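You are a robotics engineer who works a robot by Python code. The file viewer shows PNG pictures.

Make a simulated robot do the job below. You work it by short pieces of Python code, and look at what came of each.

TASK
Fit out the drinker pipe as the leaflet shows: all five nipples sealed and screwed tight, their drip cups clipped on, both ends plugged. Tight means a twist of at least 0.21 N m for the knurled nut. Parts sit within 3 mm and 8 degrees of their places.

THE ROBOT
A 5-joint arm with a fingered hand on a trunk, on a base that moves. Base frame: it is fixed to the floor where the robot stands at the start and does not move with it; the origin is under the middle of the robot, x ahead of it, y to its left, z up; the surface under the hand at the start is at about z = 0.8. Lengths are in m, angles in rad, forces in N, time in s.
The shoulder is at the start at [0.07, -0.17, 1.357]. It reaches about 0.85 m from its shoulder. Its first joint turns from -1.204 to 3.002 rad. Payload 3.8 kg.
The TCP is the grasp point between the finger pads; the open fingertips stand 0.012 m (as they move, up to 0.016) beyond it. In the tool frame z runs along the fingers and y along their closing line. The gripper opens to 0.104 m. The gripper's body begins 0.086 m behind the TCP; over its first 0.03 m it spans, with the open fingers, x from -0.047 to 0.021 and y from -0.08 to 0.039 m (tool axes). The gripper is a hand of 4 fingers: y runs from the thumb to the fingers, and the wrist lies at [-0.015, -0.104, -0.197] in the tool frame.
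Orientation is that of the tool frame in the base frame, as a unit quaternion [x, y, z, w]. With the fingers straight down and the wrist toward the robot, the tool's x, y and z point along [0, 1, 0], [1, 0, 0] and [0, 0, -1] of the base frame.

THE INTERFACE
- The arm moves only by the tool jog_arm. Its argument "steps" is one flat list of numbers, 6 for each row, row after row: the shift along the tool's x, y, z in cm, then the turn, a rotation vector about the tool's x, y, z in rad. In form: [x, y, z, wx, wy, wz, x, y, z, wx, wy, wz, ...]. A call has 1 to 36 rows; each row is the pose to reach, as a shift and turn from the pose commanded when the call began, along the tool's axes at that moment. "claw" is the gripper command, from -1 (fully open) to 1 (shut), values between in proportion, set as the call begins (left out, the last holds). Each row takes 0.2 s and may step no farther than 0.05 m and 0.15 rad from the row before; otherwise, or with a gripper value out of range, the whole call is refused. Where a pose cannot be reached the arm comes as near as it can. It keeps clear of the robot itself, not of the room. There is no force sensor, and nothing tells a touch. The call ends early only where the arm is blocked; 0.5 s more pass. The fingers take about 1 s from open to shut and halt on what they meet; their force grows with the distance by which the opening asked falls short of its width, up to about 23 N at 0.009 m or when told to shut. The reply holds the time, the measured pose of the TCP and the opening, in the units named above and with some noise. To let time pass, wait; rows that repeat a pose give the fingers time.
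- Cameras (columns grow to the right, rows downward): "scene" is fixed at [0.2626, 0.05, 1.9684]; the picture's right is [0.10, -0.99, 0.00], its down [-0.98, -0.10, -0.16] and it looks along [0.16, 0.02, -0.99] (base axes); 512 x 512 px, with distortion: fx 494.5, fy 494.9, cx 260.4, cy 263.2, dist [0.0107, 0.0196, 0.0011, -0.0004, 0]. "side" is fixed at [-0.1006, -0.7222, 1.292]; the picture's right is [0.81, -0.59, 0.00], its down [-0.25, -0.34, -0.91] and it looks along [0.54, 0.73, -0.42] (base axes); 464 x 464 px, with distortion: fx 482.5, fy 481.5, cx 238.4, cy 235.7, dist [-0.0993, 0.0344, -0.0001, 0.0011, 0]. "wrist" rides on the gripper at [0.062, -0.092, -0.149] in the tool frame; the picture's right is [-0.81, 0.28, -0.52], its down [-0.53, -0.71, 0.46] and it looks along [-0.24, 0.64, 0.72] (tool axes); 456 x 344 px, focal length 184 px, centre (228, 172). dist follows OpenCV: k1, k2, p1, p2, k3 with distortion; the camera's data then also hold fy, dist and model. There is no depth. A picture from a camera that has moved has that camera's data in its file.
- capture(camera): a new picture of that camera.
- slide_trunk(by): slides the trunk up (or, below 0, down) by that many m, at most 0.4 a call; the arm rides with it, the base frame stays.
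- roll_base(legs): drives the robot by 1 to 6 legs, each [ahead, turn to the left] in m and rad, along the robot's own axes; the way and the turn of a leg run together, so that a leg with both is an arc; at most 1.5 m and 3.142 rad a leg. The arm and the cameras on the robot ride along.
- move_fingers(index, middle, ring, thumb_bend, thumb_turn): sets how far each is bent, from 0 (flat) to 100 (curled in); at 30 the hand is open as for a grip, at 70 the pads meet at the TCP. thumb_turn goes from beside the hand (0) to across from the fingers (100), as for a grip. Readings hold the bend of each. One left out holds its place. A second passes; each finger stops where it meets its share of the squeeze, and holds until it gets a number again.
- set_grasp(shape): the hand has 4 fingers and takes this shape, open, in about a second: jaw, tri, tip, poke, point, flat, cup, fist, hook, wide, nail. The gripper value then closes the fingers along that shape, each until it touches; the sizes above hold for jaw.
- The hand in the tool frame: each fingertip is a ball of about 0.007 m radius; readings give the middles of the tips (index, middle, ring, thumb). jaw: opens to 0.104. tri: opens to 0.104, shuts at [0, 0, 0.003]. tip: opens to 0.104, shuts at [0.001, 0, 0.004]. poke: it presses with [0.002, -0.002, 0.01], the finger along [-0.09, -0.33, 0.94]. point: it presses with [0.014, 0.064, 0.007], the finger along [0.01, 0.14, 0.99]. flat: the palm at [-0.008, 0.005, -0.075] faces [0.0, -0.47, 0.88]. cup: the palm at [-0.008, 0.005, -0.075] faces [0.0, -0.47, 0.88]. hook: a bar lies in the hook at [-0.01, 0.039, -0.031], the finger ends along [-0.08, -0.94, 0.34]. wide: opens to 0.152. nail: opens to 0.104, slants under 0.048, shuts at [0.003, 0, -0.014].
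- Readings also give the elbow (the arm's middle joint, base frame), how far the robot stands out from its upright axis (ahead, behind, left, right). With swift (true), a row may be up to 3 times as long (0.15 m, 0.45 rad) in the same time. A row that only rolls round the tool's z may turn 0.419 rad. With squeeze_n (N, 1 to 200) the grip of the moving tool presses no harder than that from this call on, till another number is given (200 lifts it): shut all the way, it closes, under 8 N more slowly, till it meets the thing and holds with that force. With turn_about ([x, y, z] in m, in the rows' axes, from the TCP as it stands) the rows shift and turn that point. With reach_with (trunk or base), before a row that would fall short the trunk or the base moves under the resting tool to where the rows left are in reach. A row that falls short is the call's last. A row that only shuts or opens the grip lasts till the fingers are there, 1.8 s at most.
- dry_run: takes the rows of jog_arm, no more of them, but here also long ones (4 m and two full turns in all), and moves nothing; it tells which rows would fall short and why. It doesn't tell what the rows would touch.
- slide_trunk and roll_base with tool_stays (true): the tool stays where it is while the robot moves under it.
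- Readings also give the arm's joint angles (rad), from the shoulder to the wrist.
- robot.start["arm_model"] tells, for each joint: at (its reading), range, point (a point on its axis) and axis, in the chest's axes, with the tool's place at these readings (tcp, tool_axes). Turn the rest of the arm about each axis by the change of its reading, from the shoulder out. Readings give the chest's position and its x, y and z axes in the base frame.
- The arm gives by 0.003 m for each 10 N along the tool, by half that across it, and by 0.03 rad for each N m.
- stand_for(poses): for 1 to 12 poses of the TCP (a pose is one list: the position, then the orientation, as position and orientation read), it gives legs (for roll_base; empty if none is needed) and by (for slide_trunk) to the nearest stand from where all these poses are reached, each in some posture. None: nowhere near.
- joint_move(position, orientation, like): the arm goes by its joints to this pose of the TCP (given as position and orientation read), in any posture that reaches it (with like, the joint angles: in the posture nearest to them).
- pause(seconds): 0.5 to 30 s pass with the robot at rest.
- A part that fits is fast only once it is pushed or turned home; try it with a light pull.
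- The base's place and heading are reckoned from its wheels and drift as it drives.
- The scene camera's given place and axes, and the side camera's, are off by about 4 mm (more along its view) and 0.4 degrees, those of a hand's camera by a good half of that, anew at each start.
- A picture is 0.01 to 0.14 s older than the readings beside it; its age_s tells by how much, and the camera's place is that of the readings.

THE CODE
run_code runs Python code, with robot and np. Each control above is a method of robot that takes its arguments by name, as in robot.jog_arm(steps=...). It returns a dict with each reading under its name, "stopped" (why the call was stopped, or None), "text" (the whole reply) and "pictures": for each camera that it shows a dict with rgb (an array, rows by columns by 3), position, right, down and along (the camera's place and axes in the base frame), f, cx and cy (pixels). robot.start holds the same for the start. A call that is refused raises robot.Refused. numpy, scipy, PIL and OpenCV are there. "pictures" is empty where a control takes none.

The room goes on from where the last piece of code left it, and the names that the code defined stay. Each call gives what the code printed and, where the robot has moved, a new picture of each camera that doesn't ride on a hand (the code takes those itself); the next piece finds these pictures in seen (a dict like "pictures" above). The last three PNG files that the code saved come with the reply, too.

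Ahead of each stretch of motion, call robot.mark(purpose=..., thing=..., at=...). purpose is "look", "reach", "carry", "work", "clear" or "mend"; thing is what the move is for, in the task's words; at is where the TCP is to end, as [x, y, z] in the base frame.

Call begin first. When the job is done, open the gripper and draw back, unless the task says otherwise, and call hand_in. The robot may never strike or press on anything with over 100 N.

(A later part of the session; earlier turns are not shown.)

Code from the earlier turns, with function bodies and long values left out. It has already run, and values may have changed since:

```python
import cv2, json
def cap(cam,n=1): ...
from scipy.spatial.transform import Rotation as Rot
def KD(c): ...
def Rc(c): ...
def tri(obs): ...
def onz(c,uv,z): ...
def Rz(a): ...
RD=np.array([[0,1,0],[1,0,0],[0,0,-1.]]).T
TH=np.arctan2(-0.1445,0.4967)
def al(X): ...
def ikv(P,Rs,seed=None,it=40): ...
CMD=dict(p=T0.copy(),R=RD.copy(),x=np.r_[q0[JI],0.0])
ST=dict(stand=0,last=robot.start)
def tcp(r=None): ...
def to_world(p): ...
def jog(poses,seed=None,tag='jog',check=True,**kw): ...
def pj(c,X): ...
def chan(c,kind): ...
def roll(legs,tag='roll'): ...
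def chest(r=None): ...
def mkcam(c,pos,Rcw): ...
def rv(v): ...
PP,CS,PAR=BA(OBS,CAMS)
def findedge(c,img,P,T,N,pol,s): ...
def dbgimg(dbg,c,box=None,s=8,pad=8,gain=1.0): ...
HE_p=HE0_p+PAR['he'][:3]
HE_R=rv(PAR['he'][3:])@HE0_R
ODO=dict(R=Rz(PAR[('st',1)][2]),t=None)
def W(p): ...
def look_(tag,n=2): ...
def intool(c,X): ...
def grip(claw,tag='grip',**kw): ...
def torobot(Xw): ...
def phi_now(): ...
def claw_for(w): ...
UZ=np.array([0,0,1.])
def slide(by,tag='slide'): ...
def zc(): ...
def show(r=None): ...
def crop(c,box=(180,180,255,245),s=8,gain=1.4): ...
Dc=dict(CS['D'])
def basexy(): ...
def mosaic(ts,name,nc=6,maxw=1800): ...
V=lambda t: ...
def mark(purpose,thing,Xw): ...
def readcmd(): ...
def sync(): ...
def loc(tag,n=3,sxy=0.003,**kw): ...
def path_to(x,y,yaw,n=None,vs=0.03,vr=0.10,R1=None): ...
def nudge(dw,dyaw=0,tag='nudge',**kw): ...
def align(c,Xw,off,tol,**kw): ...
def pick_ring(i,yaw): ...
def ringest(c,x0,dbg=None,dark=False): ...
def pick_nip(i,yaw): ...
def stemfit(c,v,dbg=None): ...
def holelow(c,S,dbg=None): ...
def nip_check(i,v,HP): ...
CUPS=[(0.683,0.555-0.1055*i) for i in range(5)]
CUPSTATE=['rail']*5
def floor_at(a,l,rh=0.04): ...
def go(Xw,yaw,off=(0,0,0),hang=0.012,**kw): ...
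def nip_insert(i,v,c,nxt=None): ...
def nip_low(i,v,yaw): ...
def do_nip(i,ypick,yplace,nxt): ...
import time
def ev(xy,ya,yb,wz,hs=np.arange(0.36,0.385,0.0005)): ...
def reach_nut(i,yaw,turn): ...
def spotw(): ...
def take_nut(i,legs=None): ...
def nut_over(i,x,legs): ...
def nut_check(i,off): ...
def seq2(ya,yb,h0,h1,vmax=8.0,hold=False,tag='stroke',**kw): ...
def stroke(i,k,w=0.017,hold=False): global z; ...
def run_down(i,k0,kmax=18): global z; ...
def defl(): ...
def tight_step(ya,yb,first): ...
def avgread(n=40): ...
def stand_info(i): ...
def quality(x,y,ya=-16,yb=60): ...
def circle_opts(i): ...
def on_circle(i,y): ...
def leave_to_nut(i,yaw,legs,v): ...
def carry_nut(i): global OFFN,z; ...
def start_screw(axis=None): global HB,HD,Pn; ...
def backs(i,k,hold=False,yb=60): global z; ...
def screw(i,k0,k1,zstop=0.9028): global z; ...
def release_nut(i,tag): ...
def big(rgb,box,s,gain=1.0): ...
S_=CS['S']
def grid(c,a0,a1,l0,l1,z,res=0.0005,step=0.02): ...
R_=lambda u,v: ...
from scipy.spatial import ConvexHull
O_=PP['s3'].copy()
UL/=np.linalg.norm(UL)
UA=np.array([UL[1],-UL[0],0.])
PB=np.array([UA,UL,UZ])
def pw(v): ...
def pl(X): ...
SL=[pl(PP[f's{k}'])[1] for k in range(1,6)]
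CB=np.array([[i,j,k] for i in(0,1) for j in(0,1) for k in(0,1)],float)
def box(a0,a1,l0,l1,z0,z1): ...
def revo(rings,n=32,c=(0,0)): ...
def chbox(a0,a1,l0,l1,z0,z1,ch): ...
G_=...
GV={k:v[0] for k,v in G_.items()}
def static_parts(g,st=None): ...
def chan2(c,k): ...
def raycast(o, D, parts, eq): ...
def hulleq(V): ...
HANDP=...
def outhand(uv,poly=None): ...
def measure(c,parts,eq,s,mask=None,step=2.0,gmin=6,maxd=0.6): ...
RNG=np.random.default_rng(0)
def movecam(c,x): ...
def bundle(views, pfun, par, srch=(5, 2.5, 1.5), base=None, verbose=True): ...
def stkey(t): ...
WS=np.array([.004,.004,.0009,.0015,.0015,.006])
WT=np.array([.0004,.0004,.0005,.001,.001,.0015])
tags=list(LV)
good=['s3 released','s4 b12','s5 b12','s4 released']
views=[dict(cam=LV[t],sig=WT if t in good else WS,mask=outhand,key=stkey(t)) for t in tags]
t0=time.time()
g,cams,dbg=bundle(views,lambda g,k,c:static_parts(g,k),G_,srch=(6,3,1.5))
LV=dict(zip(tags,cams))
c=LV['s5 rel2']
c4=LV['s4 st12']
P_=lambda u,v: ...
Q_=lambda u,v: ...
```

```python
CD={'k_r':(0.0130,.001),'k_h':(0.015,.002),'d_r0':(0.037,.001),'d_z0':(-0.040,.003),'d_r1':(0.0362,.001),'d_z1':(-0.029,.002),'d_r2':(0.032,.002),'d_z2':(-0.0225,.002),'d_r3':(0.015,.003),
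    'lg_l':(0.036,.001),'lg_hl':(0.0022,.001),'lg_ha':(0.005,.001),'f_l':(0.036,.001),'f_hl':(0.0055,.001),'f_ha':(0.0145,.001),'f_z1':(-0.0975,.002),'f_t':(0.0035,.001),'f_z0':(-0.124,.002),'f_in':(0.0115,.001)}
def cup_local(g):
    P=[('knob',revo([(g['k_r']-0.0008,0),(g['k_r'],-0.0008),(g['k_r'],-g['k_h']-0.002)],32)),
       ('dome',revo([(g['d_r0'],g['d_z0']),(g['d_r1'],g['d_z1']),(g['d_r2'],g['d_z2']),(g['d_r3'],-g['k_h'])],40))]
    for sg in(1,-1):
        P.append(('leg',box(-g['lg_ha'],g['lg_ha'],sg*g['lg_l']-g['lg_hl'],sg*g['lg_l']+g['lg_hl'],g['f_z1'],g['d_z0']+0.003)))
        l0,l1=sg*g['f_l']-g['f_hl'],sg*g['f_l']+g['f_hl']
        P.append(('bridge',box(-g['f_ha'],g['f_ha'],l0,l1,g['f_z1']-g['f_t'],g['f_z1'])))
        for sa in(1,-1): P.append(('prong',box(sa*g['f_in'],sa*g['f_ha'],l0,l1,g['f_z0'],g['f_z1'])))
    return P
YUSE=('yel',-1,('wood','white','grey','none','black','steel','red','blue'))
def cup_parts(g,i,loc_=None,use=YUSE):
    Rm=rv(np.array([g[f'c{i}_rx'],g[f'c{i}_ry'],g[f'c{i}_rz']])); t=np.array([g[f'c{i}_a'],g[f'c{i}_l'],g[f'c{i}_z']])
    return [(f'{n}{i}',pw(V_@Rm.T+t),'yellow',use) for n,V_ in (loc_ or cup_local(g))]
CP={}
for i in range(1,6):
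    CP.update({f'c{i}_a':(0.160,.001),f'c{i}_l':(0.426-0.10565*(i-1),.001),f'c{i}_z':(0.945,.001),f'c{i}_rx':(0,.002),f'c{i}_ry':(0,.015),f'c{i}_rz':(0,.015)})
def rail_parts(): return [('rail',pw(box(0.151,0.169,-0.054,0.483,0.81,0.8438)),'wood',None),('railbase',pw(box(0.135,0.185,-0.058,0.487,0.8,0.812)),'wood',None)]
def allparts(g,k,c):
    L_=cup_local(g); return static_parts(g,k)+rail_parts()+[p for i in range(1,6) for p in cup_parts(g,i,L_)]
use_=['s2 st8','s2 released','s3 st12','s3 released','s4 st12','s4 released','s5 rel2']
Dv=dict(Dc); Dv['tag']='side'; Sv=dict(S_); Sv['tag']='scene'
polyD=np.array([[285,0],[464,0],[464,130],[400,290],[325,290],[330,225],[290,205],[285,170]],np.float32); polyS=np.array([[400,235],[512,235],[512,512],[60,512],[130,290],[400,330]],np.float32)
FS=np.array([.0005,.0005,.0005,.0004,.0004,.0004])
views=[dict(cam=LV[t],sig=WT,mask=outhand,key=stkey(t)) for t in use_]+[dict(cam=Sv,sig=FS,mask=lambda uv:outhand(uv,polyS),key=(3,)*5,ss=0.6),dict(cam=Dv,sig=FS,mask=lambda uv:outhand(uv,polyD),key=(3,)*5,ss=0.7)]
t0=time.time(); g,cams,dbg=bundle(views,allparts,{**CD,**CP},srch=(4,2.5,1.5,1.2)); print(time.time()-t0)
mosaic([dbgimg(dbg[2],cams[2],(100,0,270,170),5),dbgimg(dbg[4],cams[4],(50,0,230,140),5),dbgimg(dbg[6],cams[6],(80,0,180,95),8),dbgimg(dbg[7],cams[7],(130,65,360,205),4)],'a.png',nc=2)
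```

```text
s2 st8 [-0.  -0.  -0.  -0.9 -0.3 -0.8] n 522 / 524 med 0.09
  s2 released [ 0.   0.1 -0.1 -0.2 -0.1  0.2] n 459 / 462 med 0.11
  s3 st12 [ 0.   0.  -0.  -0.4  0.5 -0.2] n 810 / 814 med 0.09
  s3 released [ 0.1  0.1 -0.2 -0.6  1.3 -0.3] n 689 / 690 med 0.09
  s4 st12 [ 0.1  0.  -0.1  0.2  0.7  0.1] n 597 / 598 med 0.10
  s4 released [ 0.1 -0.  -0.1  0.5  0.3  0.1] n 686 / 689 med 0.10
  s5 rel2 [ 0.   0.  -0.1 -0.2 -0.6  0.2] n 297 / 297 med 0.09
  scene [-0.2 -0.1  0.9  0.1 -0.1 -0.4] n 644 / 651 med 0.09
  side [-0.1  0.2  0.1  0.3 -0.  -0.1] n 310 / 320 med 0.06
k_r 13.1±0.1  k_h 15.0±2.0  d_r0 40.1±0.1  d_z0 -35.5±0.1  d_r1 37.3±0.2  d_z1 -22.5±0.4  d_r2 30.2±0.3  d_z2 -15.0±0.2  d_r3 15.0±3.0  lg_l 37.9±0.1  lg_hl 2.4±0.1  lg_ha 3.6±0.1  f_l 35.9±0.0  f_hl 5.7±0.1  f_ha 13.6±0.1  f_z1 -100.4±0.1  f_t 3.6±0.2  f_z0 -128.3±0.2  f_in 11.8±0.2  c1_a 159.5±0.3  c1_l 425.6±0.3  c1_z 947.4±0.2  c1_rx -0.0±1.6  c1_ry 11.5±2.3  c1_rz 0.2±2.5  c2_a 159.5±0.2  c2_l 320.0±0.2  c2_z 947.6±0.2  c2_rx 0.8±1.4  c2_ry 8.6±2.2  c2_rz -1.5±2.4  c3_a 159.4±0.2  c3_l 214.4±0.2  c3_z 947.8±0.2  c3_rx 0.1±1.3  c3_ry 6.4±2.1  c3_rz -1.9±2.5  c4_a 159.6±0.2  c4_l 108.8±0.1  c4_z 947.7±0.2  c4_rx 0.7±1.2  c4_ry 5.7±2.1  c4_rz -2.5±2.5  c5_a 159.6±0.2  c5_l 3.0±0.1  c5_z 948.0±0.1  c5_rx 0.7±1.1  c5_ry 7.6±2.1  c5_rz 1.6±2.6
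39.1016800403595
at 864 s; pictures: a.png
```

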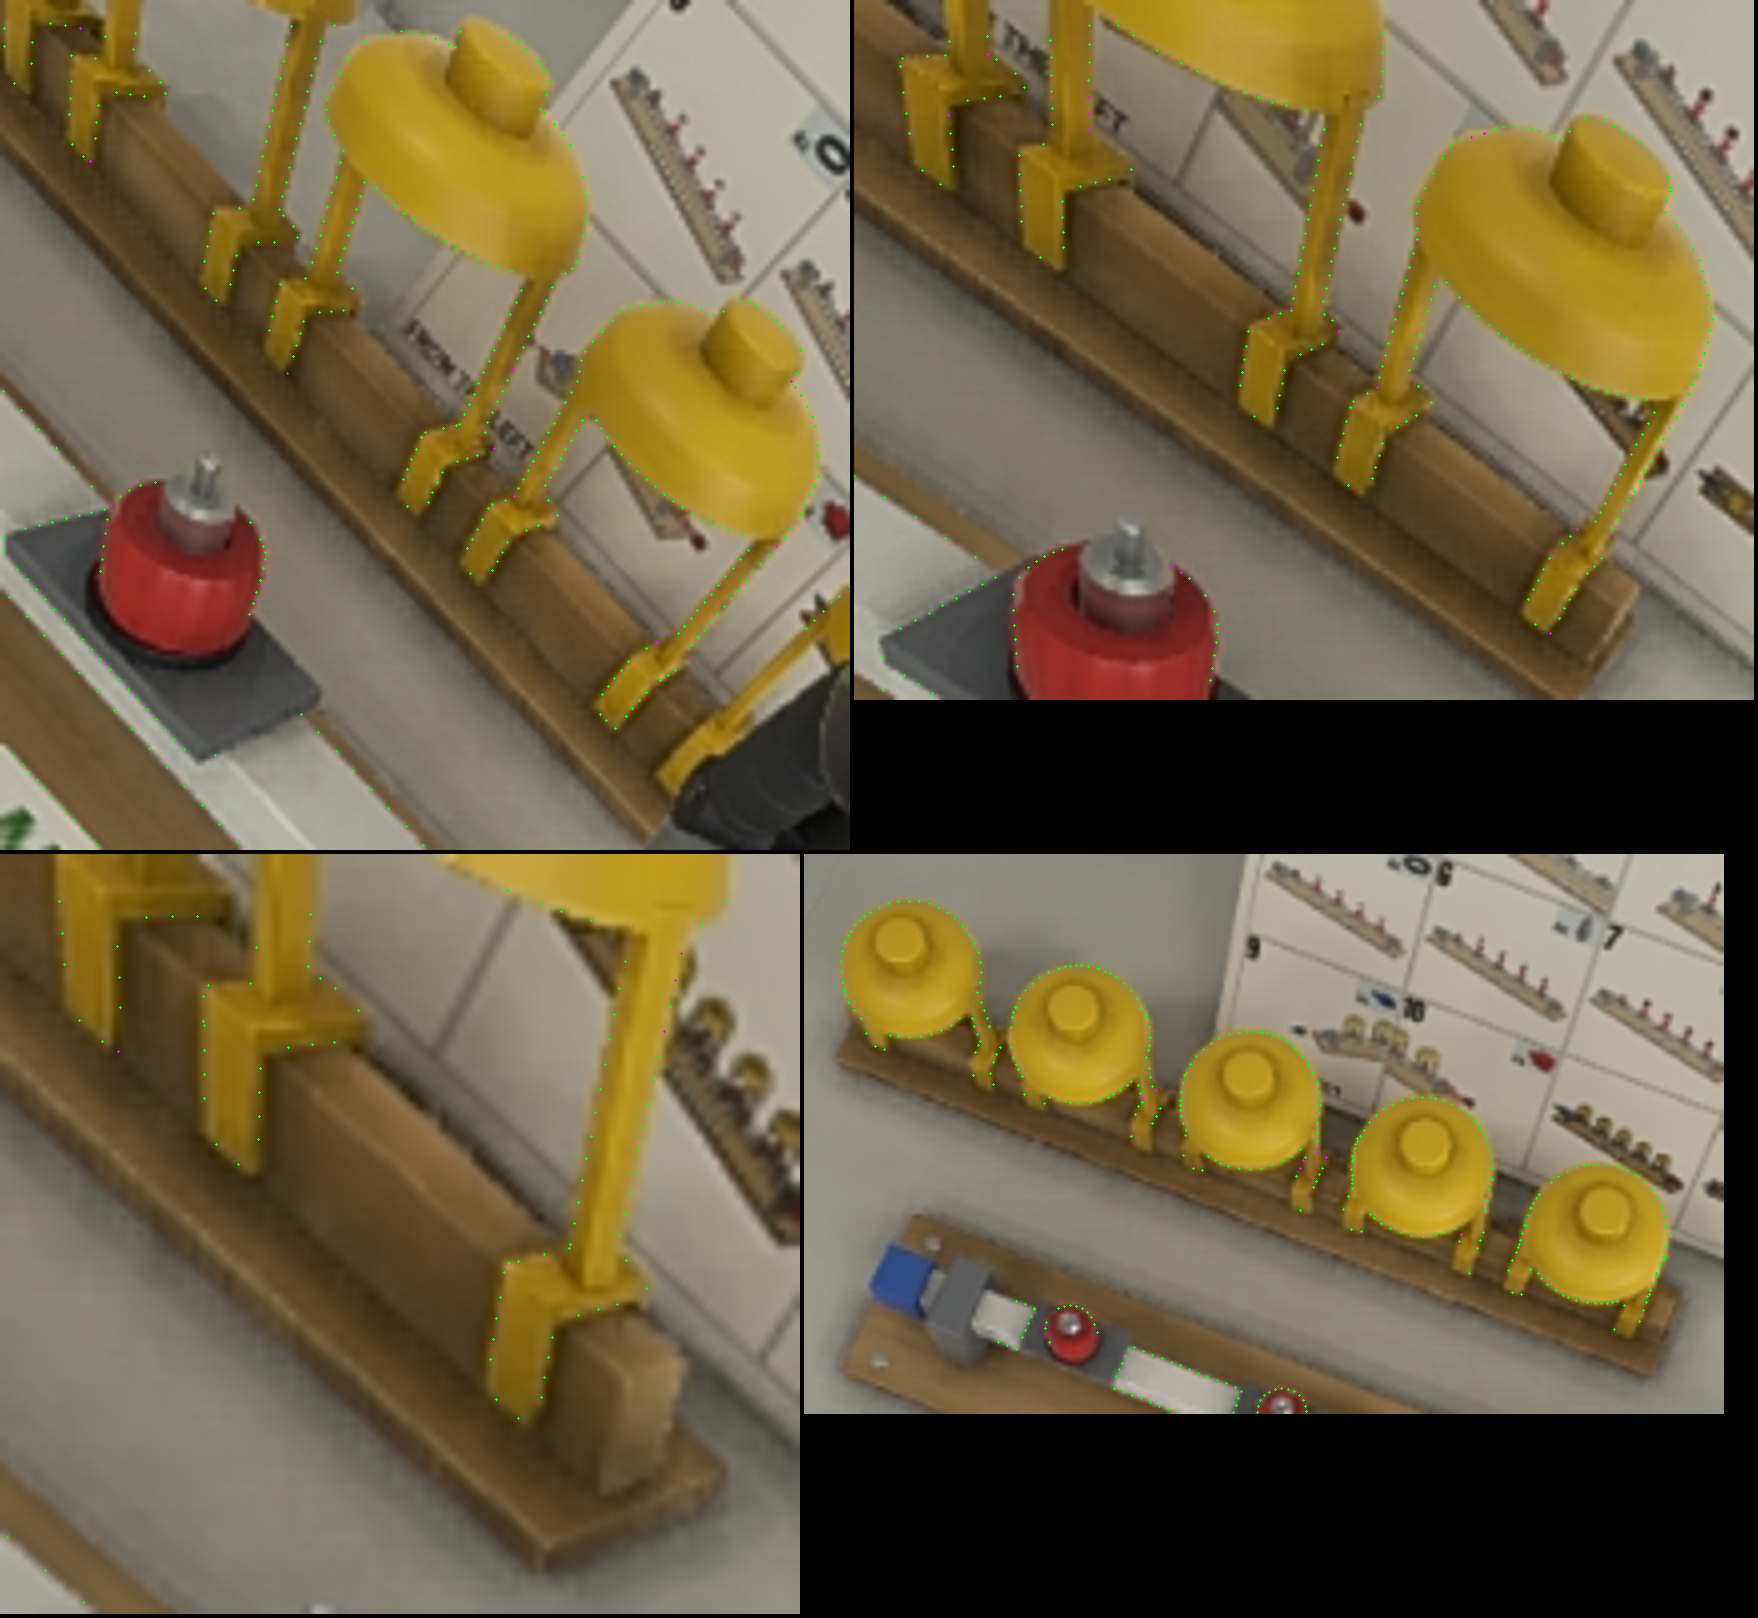

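```python
GV.update(g); CUPW={i:pw([g[f'c{i}_a'],g[f'c{i}_l'],0.9477]) for i in range(1,6)}
PSI0=np.degrees(np.arctan2(UA[1],UA[0])-TH); print('pipe frame vs table',PSI0,'base',al(basexy()),np.degrees(phi_now()))
def hmap(C,T,phis,psis):
    PH_,PS_=np.meshgrid(phis,psis,indexing='ij'); d=np.array(T[:2])-C; cs,sn=np.cos(np.radians(PH_)),np.sin(np.radians(PH_))
    P=np.stack([cs*d[0]+sn*d[1],-sn*d[0]+cs*d[1],0*cs],-1).reshape(-1,3); Rs=Rot.from_euler('z',(PS_-PH_).reshape(-1,1),degrees=True).as_matrix()@RD
    X,m=ikv(P,Rs); gx=(ikv(P+[.001,0,0],Rs,seed=X)[0][:,5]-X[:,5])/.001; gy=(ikv(P+[0,.001,0],Rs,seed=X)[0][:,5]-X[:,5])/.001
    return X[:,5].reshape(PH_.shape),m.reshape(PH_.shape),np.hypot(gx,gy).reshape(PH_.shape)
C=al(basexy())[:2]; phis=np.arange(-10,96,5); psis=np.array([20,35,50,65,80])
for i in (5,4,3,2,1):
    for nm,T,zz in(('cup',al(CUPW[i]),1.0),('sad',al(PP[f's{i}']),1.055)):
        h,m,gr=hmap(C,T,phis,psis); ok=(m>0.07)&(h+zz<1.483)&(gr<2.0)
        print(nm,i,' | '.join(f'psi{ps}: '+(f'phi {phis[ok[:,j]].min()}..{phis[ok[:,j]].max()} h {h[ok[:,j],j].min():.2f}-{h[ok[:,j],j].max():.2f}' if ok[:,j].any() else '--') for j,ps in enumerate(psis)))
```

```text
pipe frame vs table -0.11878180993954447 base [0.1149 0.1555 0.    ] 3.3348202679417325
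cup 5 psi20: phi 45..55 h 0.42-0.47 | psi35: phi 30..50 h 0.32-0.45 | psi50: phi 25..50 h 0.23-0.46 | psi65: phi 30..50 h 0.28-0.45 | psi80: phi 35..55 h 0.32-0.47
sad 5 psi20: phi -5..10 h 0.29-0.42 | psi35: phi -5..10 h 0.29-0.42 | psi50: phi -5..10 h 0.27-0.42 | psi65: phi 0..10 h 0.33-0.41 | psi80: phi 0..10 h 0.31-0.41
cup 4 psi20: phi 70..70 h 0.48-0.48 | psi35: phi 45..65 h 0.37-0.47 | psi50: phi 40..60 h 0.30-0.45 | psi65: phi 40..60 h 0.28-0.45 | psi80: phi 40..65 h 0.26-0.48
sad 4 psi20: phi 25..25 h 0.41-0.41 | psi35: phi 15..25 h 0.35-0.43 | psi50: phi 10..20 h 0.31-0.40 | psi65: phi 10..20 h 0.31-0.40 | psi80: phi 10..20 h 0.30-0.40
cup 3 psi20: -- | psi35: phi 80..80 h 0.48-0.48 | psi50: phi 50..75 h 0.32-0.47 | psi65: phi 50..75 h 0.28-0.48 | psi80: phi 50..75 h 0.25-0.47
sad 3 psi20: -- | psi35: -- | psi50: phi 40..40 h 0.40-0.40 | psi65: phi 35..40 h 0.38-0.42 | psi80: phi 25..40 h 0.29-0.42
cup 2 psi20: -- | psi35: -- | psi50: phi 80..85 h 0.43-0.46 | psi65: phi 60..85 h 0.30-0.46 | psi80: phi 60..85 h 0.25-0.46
sad 2 psi20: -- | psi35: -- | psi50: -- | psi65: phi 60..60 h 0.42-0.42 | psi80: phi 50..55 h 0.36-0.39
cup 1 psi20: -- | psi35: -- | psi50: -- | psi65: phi 70..95 h 0.31-0.45 | psi80: phi 70..95 h 0.26-0.45
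sad 1 psi20: -- | psi35: -- | psi50: phi 75..80 h 0.38-0.40 | psi65: phi 60..75 h 0.31-0.40 | psi80: phi 60..75 h 0.30-0.42
at 864 s; pictures: none, as the robot has not moved
```

```python
CUPS[:]=[tuple(al(CUPW[i])[:2]) for i in range(1,6)]
c0=LV['s5 rel2']; ims=[]
for psi in (20,40,55,70,85):
    R=Rz(TH+np.radians(psi))@RD; p=pw([0,SL[3],1.018]); cc=mkcam(c0,p+R@HE_p,R@HE_R); cc['tool']=(p,R)
    gg={**GV,'c4_a':0,'c4_l':SL[3],'c4_z':1.02,'c4_ry':0}; parts=static_parts(gg)+cup_parts(gg,4)
    im=c0['rgb'].copy()//2; im=cv2.resize(im,None,fx=5,fy=5,interpolation=cv2.INTER_CUBIC)
    for nm,V_,cls,use in sorted([q for q in parts if q[0].endswith('4')],key=lambda q:(q[0]=='dome4')+2*(q[0]=='knob4')+q[1][:,2].mean()*0.1):
        h=cv2.convexHull(((pj(cc,V_)+.5)*5).astype(np.int32)); cv2.fillPoly(im,[h],{'yellow':(200,170,0),'red':(200,0,0)}.get(cls,(90,90,110))); cv2.polylines(im,[h],True,(0,0,0),1)
    cv2.polylines(im,[(HANDP*5).astype(np.int32)],True,(0,255,0),1); ims.append(im[160*5:290*5,150*5:270*5])
mosaic(ims,'a.png',nc=3)
for i,T,ps,phs in((5,al(CUPW[5]),40,(30,35,40,45)),(5,al(PP['s5']),40,(0,3,6,10))):
    h,m,gr=hmap(C,T,np.array(phs),np.array([ps])); print(phs,h.ravel(),m.ravel(),gr.ravel())
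```

```text
(30, 35, 40, 45) [0.3101 0.3503 0.3848 0.4181] [0.2508 0.2572 0.2269 0.2172] [0.8246 0.7031 0.695  0.746 ]
(0, 3, 6, 10) [0.3424 0.37   0.3944 0.4236] [0.3212 0.272  0.2349 0.199 ] [1.1716 1.0196 0.917  0.8214]
at 864 s; pictures: a.png
```

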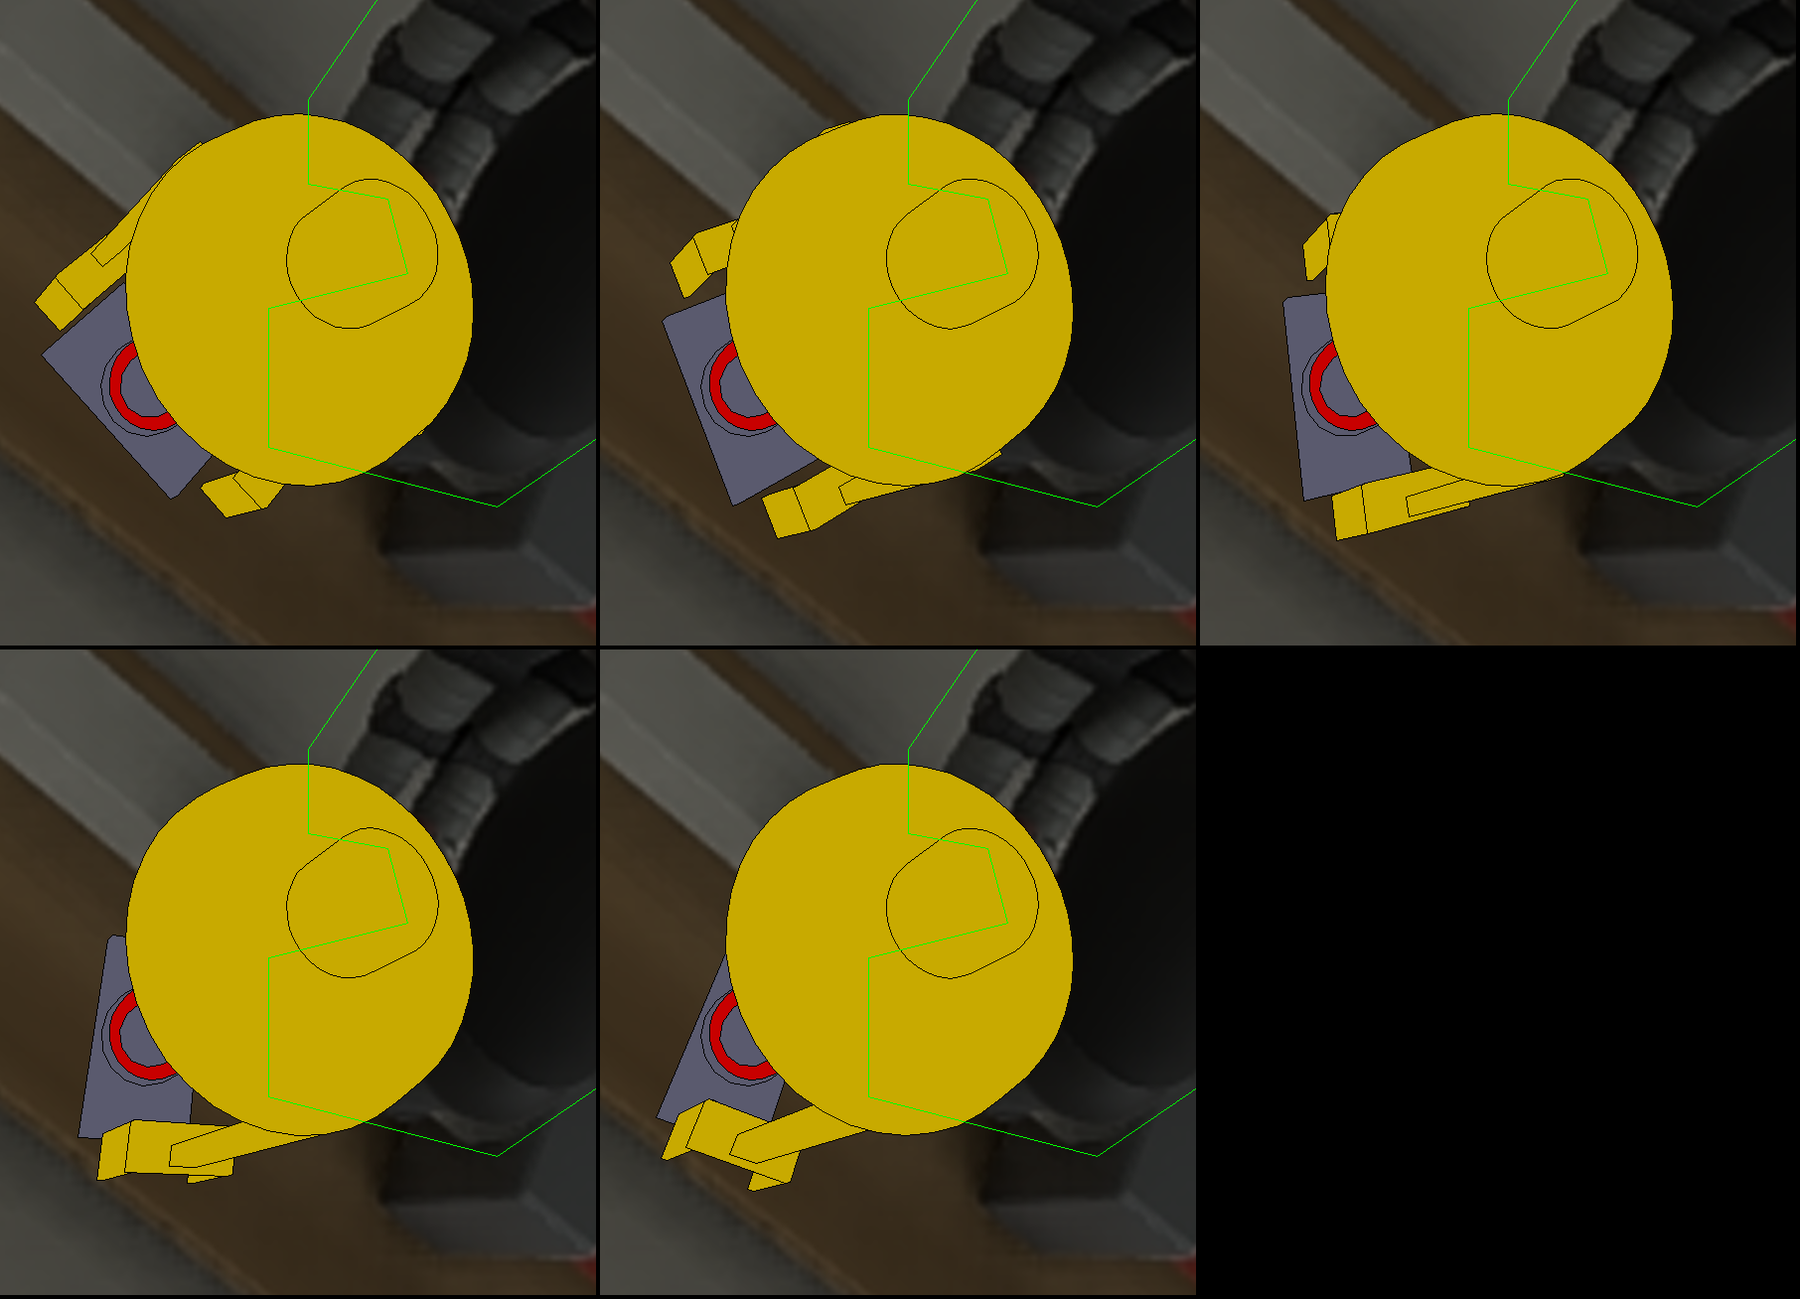

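```python
CL=cup_local(GV); CT={}
def cup_pose(i,g=None):
    g=g or GV; return pw([g[f'c{i}_a'],g[f'c{i}_l'],g[f'c{i}_z']]),PB.T@rv(np.array([g[f'c{i}_rx'],g[f'c{i}_ry'],g[f'c{i}_rz']]))
def set_cup(i,t,Rm):
    v=pl(t); w=Rot.from_matrix(PB@Rm).as_rotvec(); GV.update({f'c{i}_a':v[0],f'c{i}_l':v[1],f'c{i}_z':v[2],f'c{i}_rx':w[0],f'c{i}_ry':w[1],f'c{i}_rz':w[2]})
def predict_held(c):
    for i in range(1,6):
        if CUPSTATE[i-1]=='held': p,R=c['tool']; set_cup(i,p+R@CT[i][0],R@CT[i][1])
EXTRA=[]
def scene_parts(free=None,only=False):
    P=static_parts(GV)+rail_parts()+EXTRA
    for i in range(1,6):
        if i!=free: P+=cup_parts(GV,i,CL,None if CUPSTATE[i-1]=='held' else YUSE)
    return [(n,V_,cl,None) for n,V_,cl,u in P] if only else P
def loc2(tag,n=4,sxy=0.004,srch=(5,2.5,1.3),skip=None,upd=True,c=None,verbose=False):
    c=look_(tag,n) if c is None else c; predict_held(c); P=scene_parts()
    if skip: P=[(a,b,cl,None if a.endswith(str(skip)) and cl=='yellow' else u) for a,b,cl,u in P]
    g,cams,dbg=bundle([dict(cam=c,sig=np.array([sxy,sxy,.0009,.0015,.0015,.006]),mask=outhand)],lambda g,k,cc:P,{},srch=srch,verbose=verbose); d=cams[0]; d['dbg']=dbg[0]
    p,R=c['tool']; pn,Rn=d['tool']; m=dbg[0][0]; good=(m[3]>0.5)&(np.linalg.norm(m[1]-m[2],axis=1)<0.5)
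    if good.sum()<0.7*len(good) or good.sum()<60: print('   WEAK LOC',good.sum(),len(good))
    if upd:
        Rz_=Rz(Rot.from_matrix(Rn@R.T).as_rotvec()[2]); ODO['R']=Rz_@ODO['R']; ODO['t']=Rz_@(ODO['t']-p)+pn; ODO['t'][2]=0; ST['H']+=0.8*(pn[2]-zc())
    predict_held(d); return d
def cupfit(i,cs,sig=(.0015,.0015,.0007,.015,.015,.015),srch=(3,2,1.2)):
    P=scene_parts(i,True); par={f'c{i}_{k}':(GV[f'c{i}_{k}'],s) for k,s in zip(('a','l','z','rx','ry','rz'),sig)}
    g,cams,dbg=bundle([dict(cam=c,mask=outhand if 'tool' in c else None,step=1.2) for c in cs],lambda g,k,cc:P+cup_parts(g,i,CL),par,srch=srch,verbose=False); GV.update(g)
    q=[(int(((d[0][3]>0.5)&(np.linalg.norm(d[0][1]-d[0][2],axis=1)<0.5)).sum()),len(d[0][3])) for d in dbg]
    return dbg,q
def cupreport(i,j=None):
    t,Rm=cup_pose(i); tip=pl(t+Rm@[0,0,-0.126]); l0=SL[i-1] if j is None else j
    w=np.array([GV[f'c{i}_{k}'] for k in('rx','ry','rz')]); print('   cup',i,'knob',np.round((pl(t)-[0,l0,0])*1e3,1),'tips',np.round((tip-[0,l0,0])*1e3,1),'rot deg',np.round(np.degrees(w),1)); return tip-[0,l0,0],w
def hat(Xw,yaw,dphi=0.0):
    v=Rz(-dphi)@torobot(Xw); X,m=ikv([[v[0],v[1],0]],Rz(np.radians(yaw))@RD); return X[0,5],m[0]
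GRIP_K=np.array([0.0,0.0,0.0035])
def reach_cup(i,psi,phi,frm,up0):
    X=CUPW[i]; dphi=np.radians(phi)-phi_now(); sync(); h,m=hat(X,psi-phi,dphi); up=max(up0,0.985+h+CMD['p'][2]-zc()); print('up %.3f h %.3f margin %.2f'%(up,h,m))
    mark('clear',frm,W(tcp()[0])+[0,0,up]); slide(up); mark('reach',f'drip cup {i}',X-[0,0,0.002])
    if abs(dphi)>0.01: roll([[0,dphi]])
    loc2('after turn',4,sxy=0.005,srch=(6,3,1.3)); yaw=psi-np.degrees(phi_now()); go(X,yaw,GRIP_K,claw=claw_for(0.040))
    if zc()>1.0: slide(0.98-zc())
    c=loc2(f'over c{i}',4); z,_=align(c,X,GRIP_K,0.001); return c,z
def down_cup(i,z):
    slide(0.9460-z); c=loc2(f'c{i} down',6,upd=False); print('   knob in tool',np.round(intool(c,CUPW[i])*1e3,1)); show(); return c
c,z=reach_cup(5,38,36,'nut 5',0.09); show(); mosaic([dbgimg(c['dbg'],c,(0,0,380,344),4)],'a.png')
```

```text
up 0.090 h 0.357 margin 0.24
   off 1.4 mm [ 0.8 -0.8 43. ]
t 869.3 table [0.6818 0.1322 0.9937] zc 0.9945 dz -0.8 yaw_t 37.7 rad [ 0.004 -0.002  0.002] w 0.0381 bend [54.0, 55.0, 95.0, 56.0, 100.0]
at 869 s; pictures: scene, side, a.png
```

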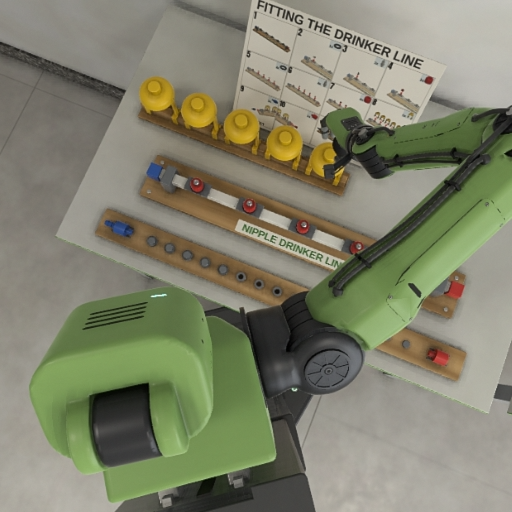

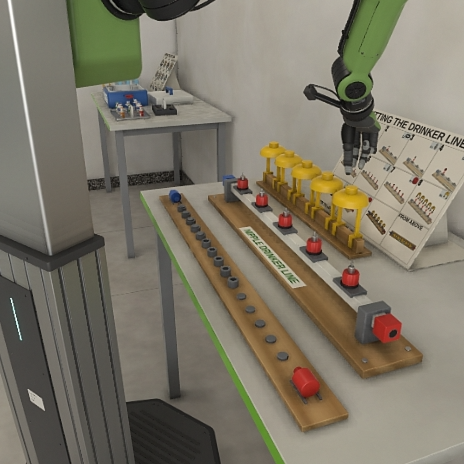

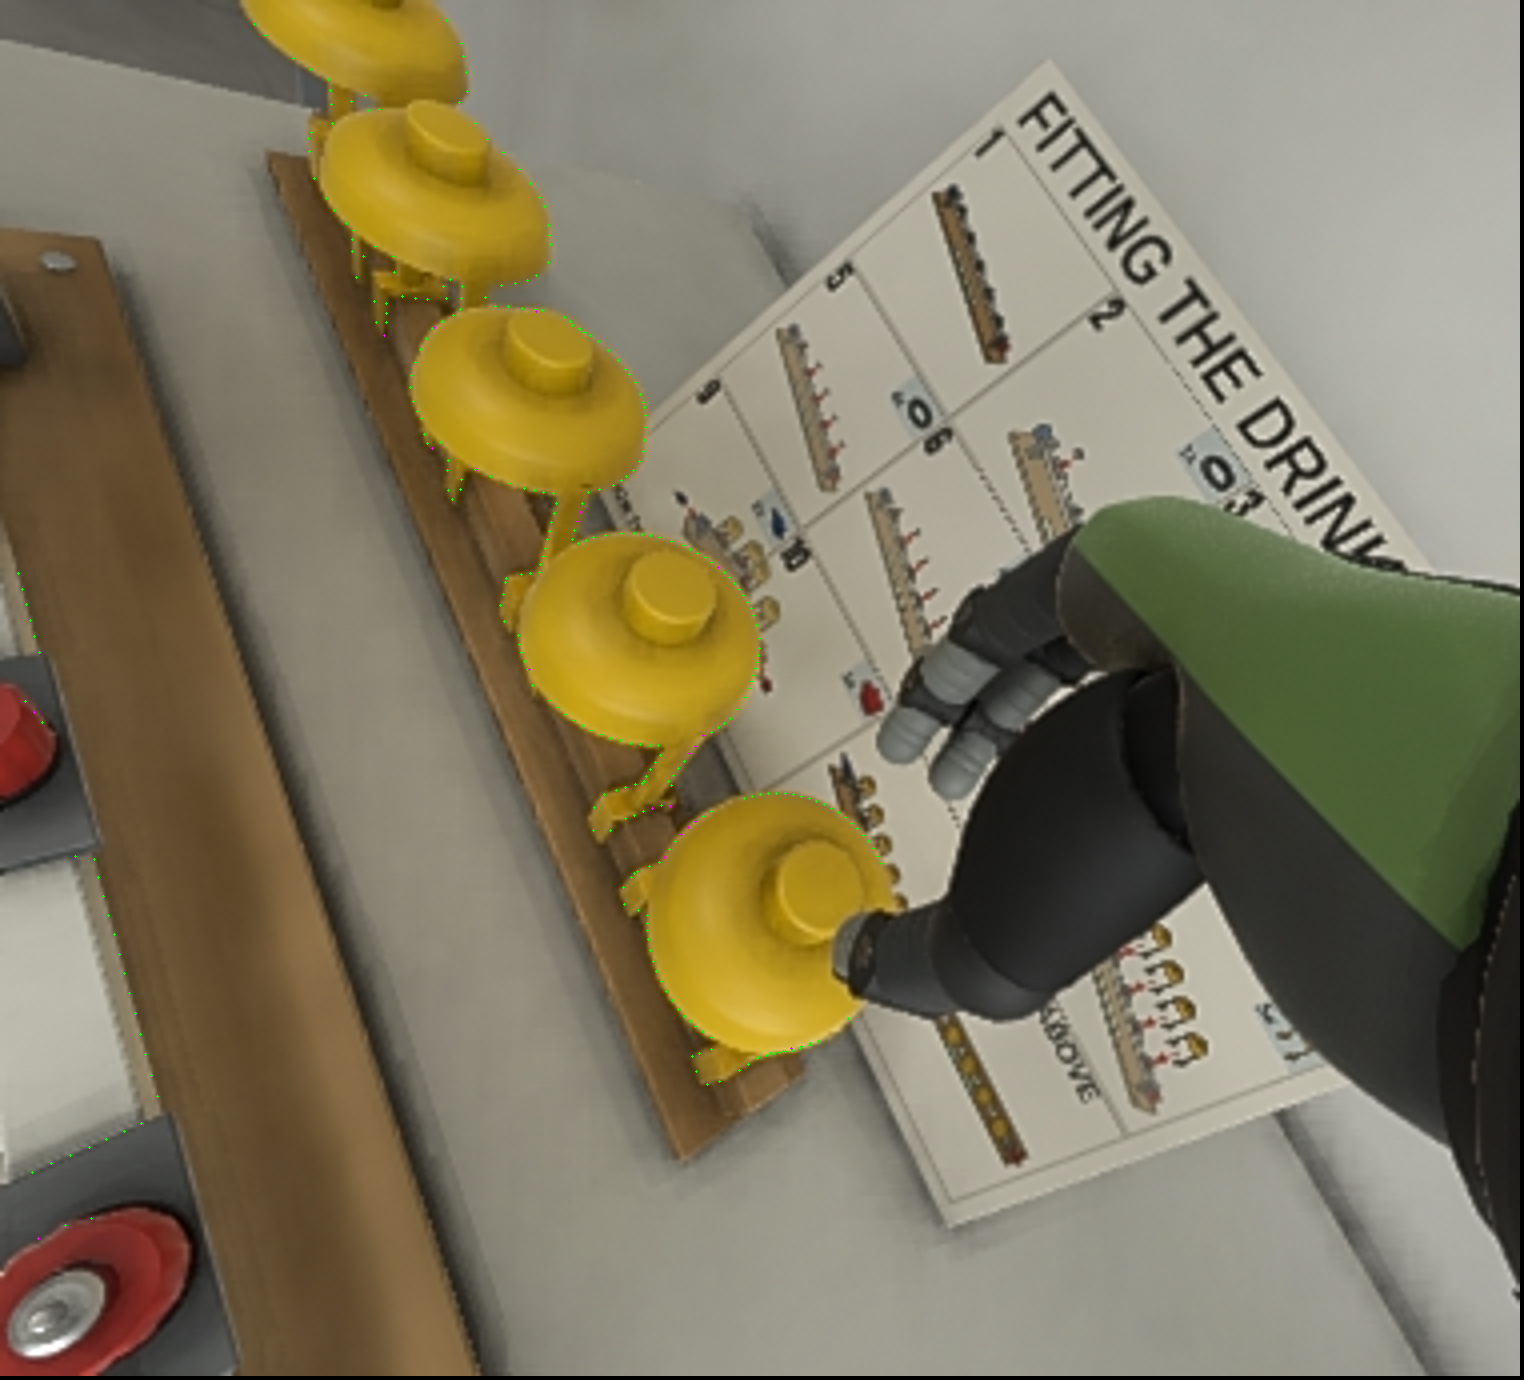

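```python
def grab_cup(i,c):
    t,Rm=cup_pose(i); p,R=c['tool']; CT[i]=(R.T@(t-p),R.T@Rm)
    if np.linalg.norm(CT[i][0][:2]-GRIP_K[:2])>0.0022: raise RuntimeError('not centred')
    grip(1,squeeze_n=12); CUPSTATE[i-1]='held'; print('   grip',ST['last']['grip_width'],np.round(np.array(ST['last']['fingertips'])[[0,1,3]]*1e3,1).tolist())
def held_check(i,tag,side=True,j=None,**kw):
    c=loc2(tag,8); cs=[c]
    if side: Dc['rgb']=cap('side',12)['rgb']; cs.append(dict(Dc))
    dbg,q=cupfit(i,cs,**kw); t,Rm=cup_pose(i); p,R=c['tool']; CT[i]=(R.T@(t-p),R.T@Rm); print('   fit',q,'knob in tool',np.round(CT[i][0]*1e3,1),'tcp z %.4f'%p[2]); tip,w=cupreport(i,j)
    ims=[dbgimg(dbg[0],c,(145,165,265,285),7)]
    if side:
        u=pj(Dc,t+Rm@[0,0,-0.065]); ims.append(dbgimg(dbg[1],cs[1],(int(u[0]-35),int(u[1]-45),int(u[0]+35),int(u[1]+45)),9.3))
    return c,tip,w,ims
c=down_cup(5,z); im0=crop(c,(145,165,265,285),7,1.0); grab_cup(5,c)
c,tip,w,ims=held_check(5,'c5 gripped',j=0.003)
mosaic([im0]+ims,'a.png')
```

```text
knob in tool [-0.7  0.2 -0.8]
t 870.5 table [0.6828 0.1337 0.9467] zc 0.9464 dz 0.3 yaw_t 37.7 rad [ 0.004 -0.002  0.002] w 0.0381 bend [54.0, 55.0, 95.0, 56.0, 100.0]
   grip 0.0187 [[9.2, 16.9, 4.3], [-9.3, 16.1, 3.4], [0.3, -19.3, 3.0]]
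   fit [(105, 133), (180, 197)] knob in tool [ 1.2 -1.5 -1.3] tcp z 0.9465
   cup 5 knob [156.9   0.2 947.8] tips [159.7  -0.8 821.8] rot deg [-0.5 -1.3 -0.8]
at 872 s; pictures: scene, side, a.png
```

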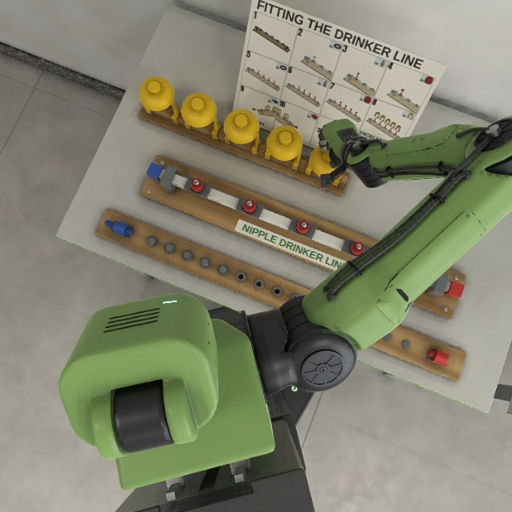

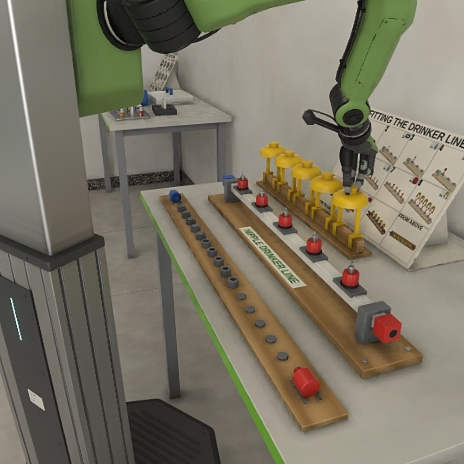

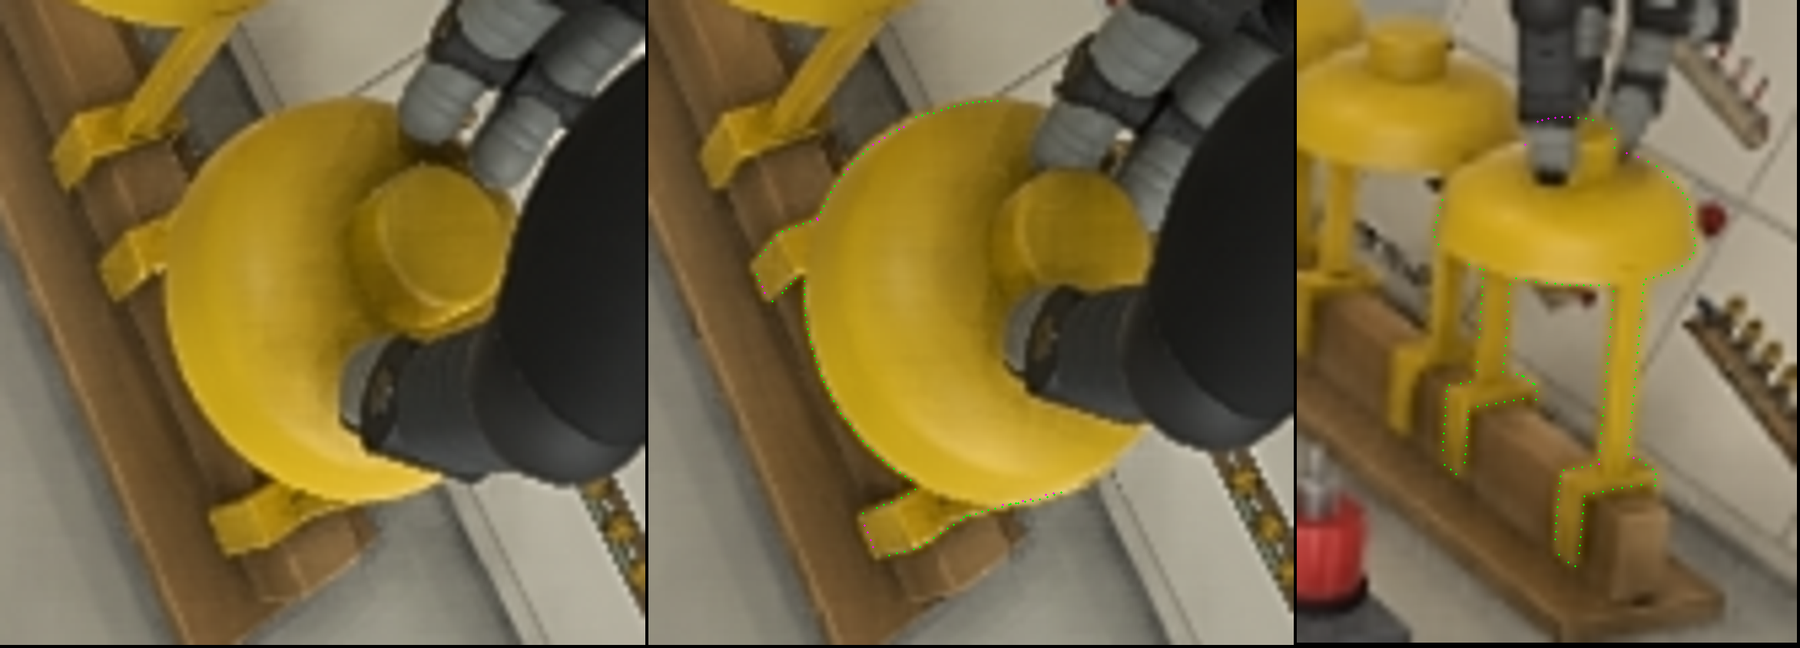

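```python
def plan_R(Xw,Rw):
    cc,B=chest(); v=torobot(Xw); R1=B.T@ODO['R'].T@Rw; o,ms,sd=path_to(v[0],v[1],0,vs=0.035,vr=0.11,R1=R1)
    if min(ms)<0.03: raise RuntimeError('joint margin %.2f'%min(ms))
    return o,sd,np.array([[*al(W(to_world(p)))[:2],zc()+p[2]-CMD['p'][2]] for p,R in o])
def cup_target(i):
    Rw=PB.T@CT[i][1].T; return pw([0,SL[i-1],1.0])-Rw@CT[i][0],Rw
def carry_cup(i,phi):
    S=PP[f's{i}']; mark('carry',f'drip cup {i}',np.r_[S[:2],0.9765]); sync(); dphi=np.radians(phi)-phi_now() if phi is not None else 0
    Xw,Rw=cup_target(i); cc,B=chest(); v=Rz(-dphi)@torobot(Xw); R1=Rz(-dphi)@B.T@ODO['R'].T@Rw; o,ms,sd=path_to(v[0],v[1],0,R1=R1)
    dz=np.array([0]+[p[2]-CMD['p'][2] for p,R in o]); up=1.056-zc()-(dz.min() if phi is not None else min(dz[len(dz)//2:].min(),dz.min()+0.07)); print('   up %.3f dz'%up,np.round(dz,3),'margin %.2f'%min(ms),'travel',ST['last']['trunk travel left (down, up)'])
    if up>ST['last']['trunk travel left (down, up)'][1]: raise RuntimeError('trunk')
    slide(up)
    if phi is not None: roll([[0,dphi]]); loc2('cup turned',4,sxy=0.005,srch=(6,3,1.3))
    c,tip,w,ims=held_check(i,f'c{i} high',side=False)
    sync(); o,sd,P=plan_R(*cup_target(i))
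    if P[len(P)//2:,2].min()<1.051: raise RuntimeError('low '+str(P))
    jog(o,sd,'goto'); c,tip,w,ims=held_check(i,f'c{i} above',side=False)
    if np.abs(tip[:2]).max()>0.006: mosaic(ims,'a.png'); raise RuntimeError('far')
    slide(0.8800+0.1283+0.002-GV[f'c{i}_z'])
    return held_check(i,f'c{i} low')
c,tip,w,ims=carry_cup(5,4); mosaic(ims,'a.png'); show()
```

```text
up 0.127 dz [ 0.     0.    -0.002 -0.006 -0.011 -0.015 -0.017] margin 0.26 travel [-0.755, 0.185]
   fit [(131, 137)] knob in tool [ 0.7 -0.9 -2. ] tcp z 1.0725
   cup 5 knob [  63.6  -33.8 1074.5] tips [ 62.6 -35.3 948.5] rot deg [ -0.8   0.2 -32.9]
   fit [(138, 138)] knob in tool [ 1.  -1.6 -2.5] tcp z 1.0531
   cup 5 knob [  -1.8    0.4 1055.6] tips [ -0.9   0.9 929.6] rot deg [ 0.2 -0.4  0.2]
   fit [(127, 136), (218, 287)] knob in tool [ 0.8 -1.5 -1.6] tcp z 1.0079
   cup 5 knob [  -1.1    0.9 1009.5] tips [  0.    1.2 883.5] rot deg [ 0.1 -0.5  0.2]
t 878.6 table [ 0.5231 -0.1283  1.0077] zc 1.0079 dz -0.2 yaw_t 38.7 rad [ 0.003 -0.003 -0.004] w 0.0187 bend [62.0, 63.0, 100.0, 62.0, 100.0]
at 879 s; pictures: scene, side, a.png
```

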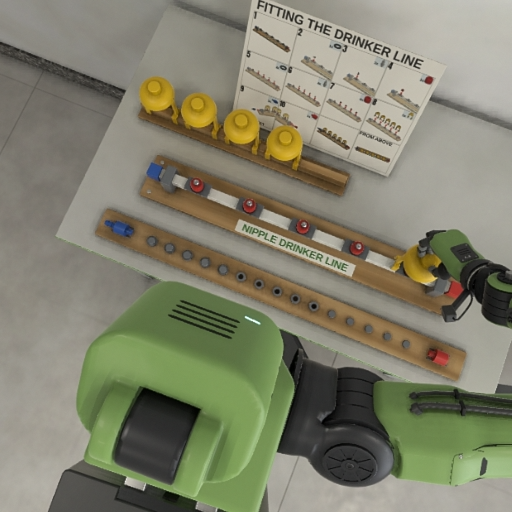

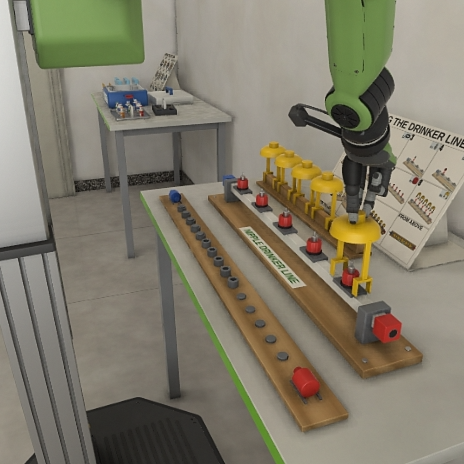

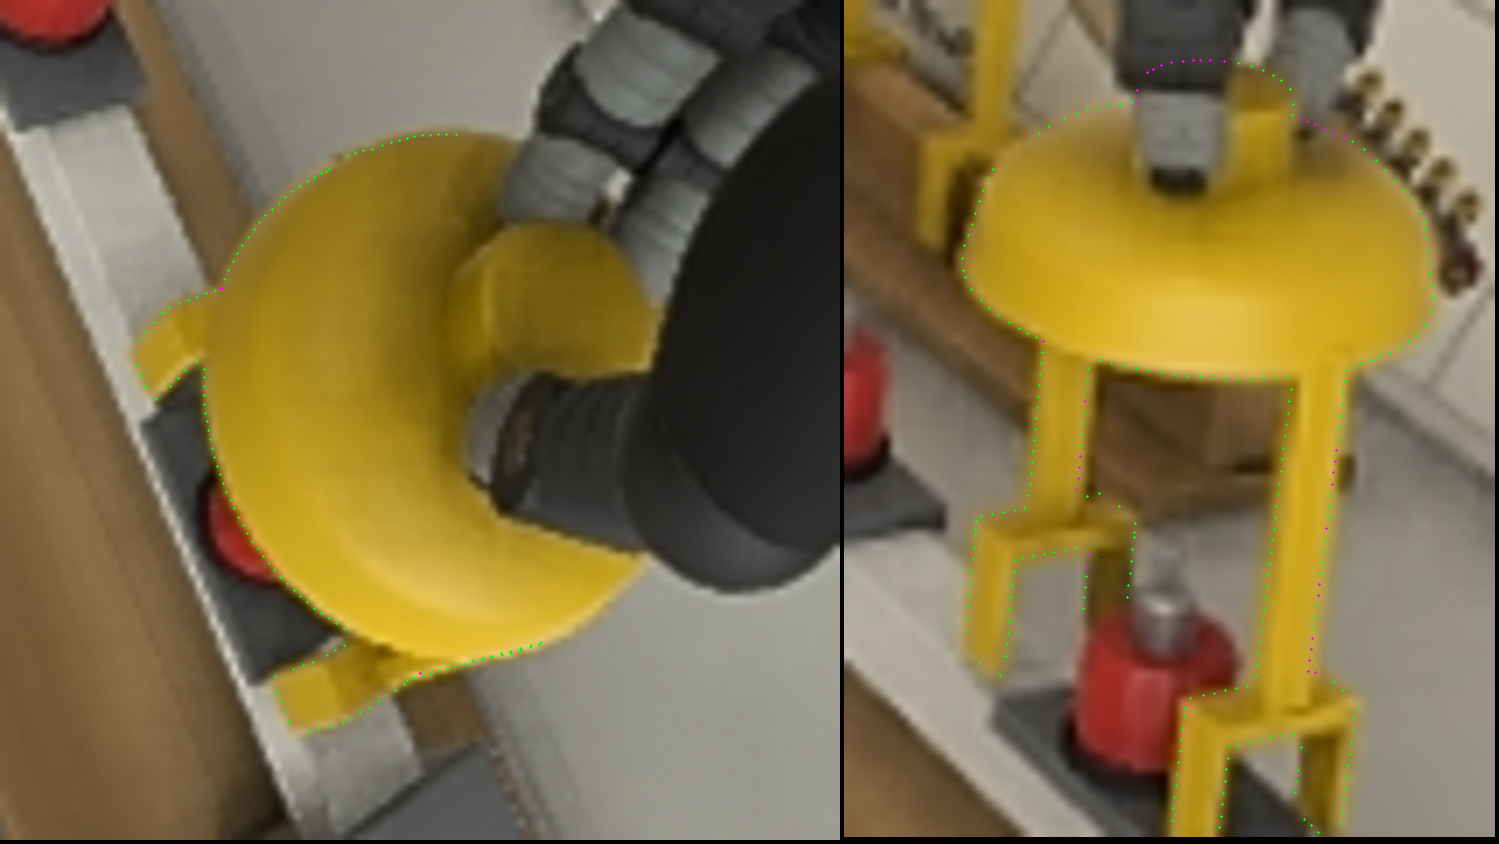

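```python
def fine_cup(i,c,tip,w,ims,side=True):
    for k in range(4):
        e=np.array([0.0001,0])-tip[:2]
        if abs(e[0])<0.00055 and abs(e[1])<0.0007 and abs(w[2])<np.radians(0.6): break
        if k==3 or np.abs(e).max()>0.005: mosaic(ims,'a.png'); raise RuntimeError('not aligned')
        nudge(np.r_[e,0]@PB,dyaw=-w[2] if abs(w[2])>np.radians(0.35) else 0); c,tip,w,ims=held_check(i,f'c{i} low',side=side)
        if tip[2]<0.8808: print('   LOW TIPS')
    return c,tip,w,ims
c,tip,w,ims=fine_cup(5,c,tip,w,ims); mosaic(ims,'a.png')
```

```text
fit [(130, 137), (230, 286)] knob in tool [ 0.9 -1.4 -1.5] tcp z 1.0072
   cup 5 knob [  -1.3   -0.3 1008.7] tips [ -0.3  -0.1 882.7] rot deg [ 0.1 -0.5  0. ]
at 879 s; pictures: scene, side, a.png
```

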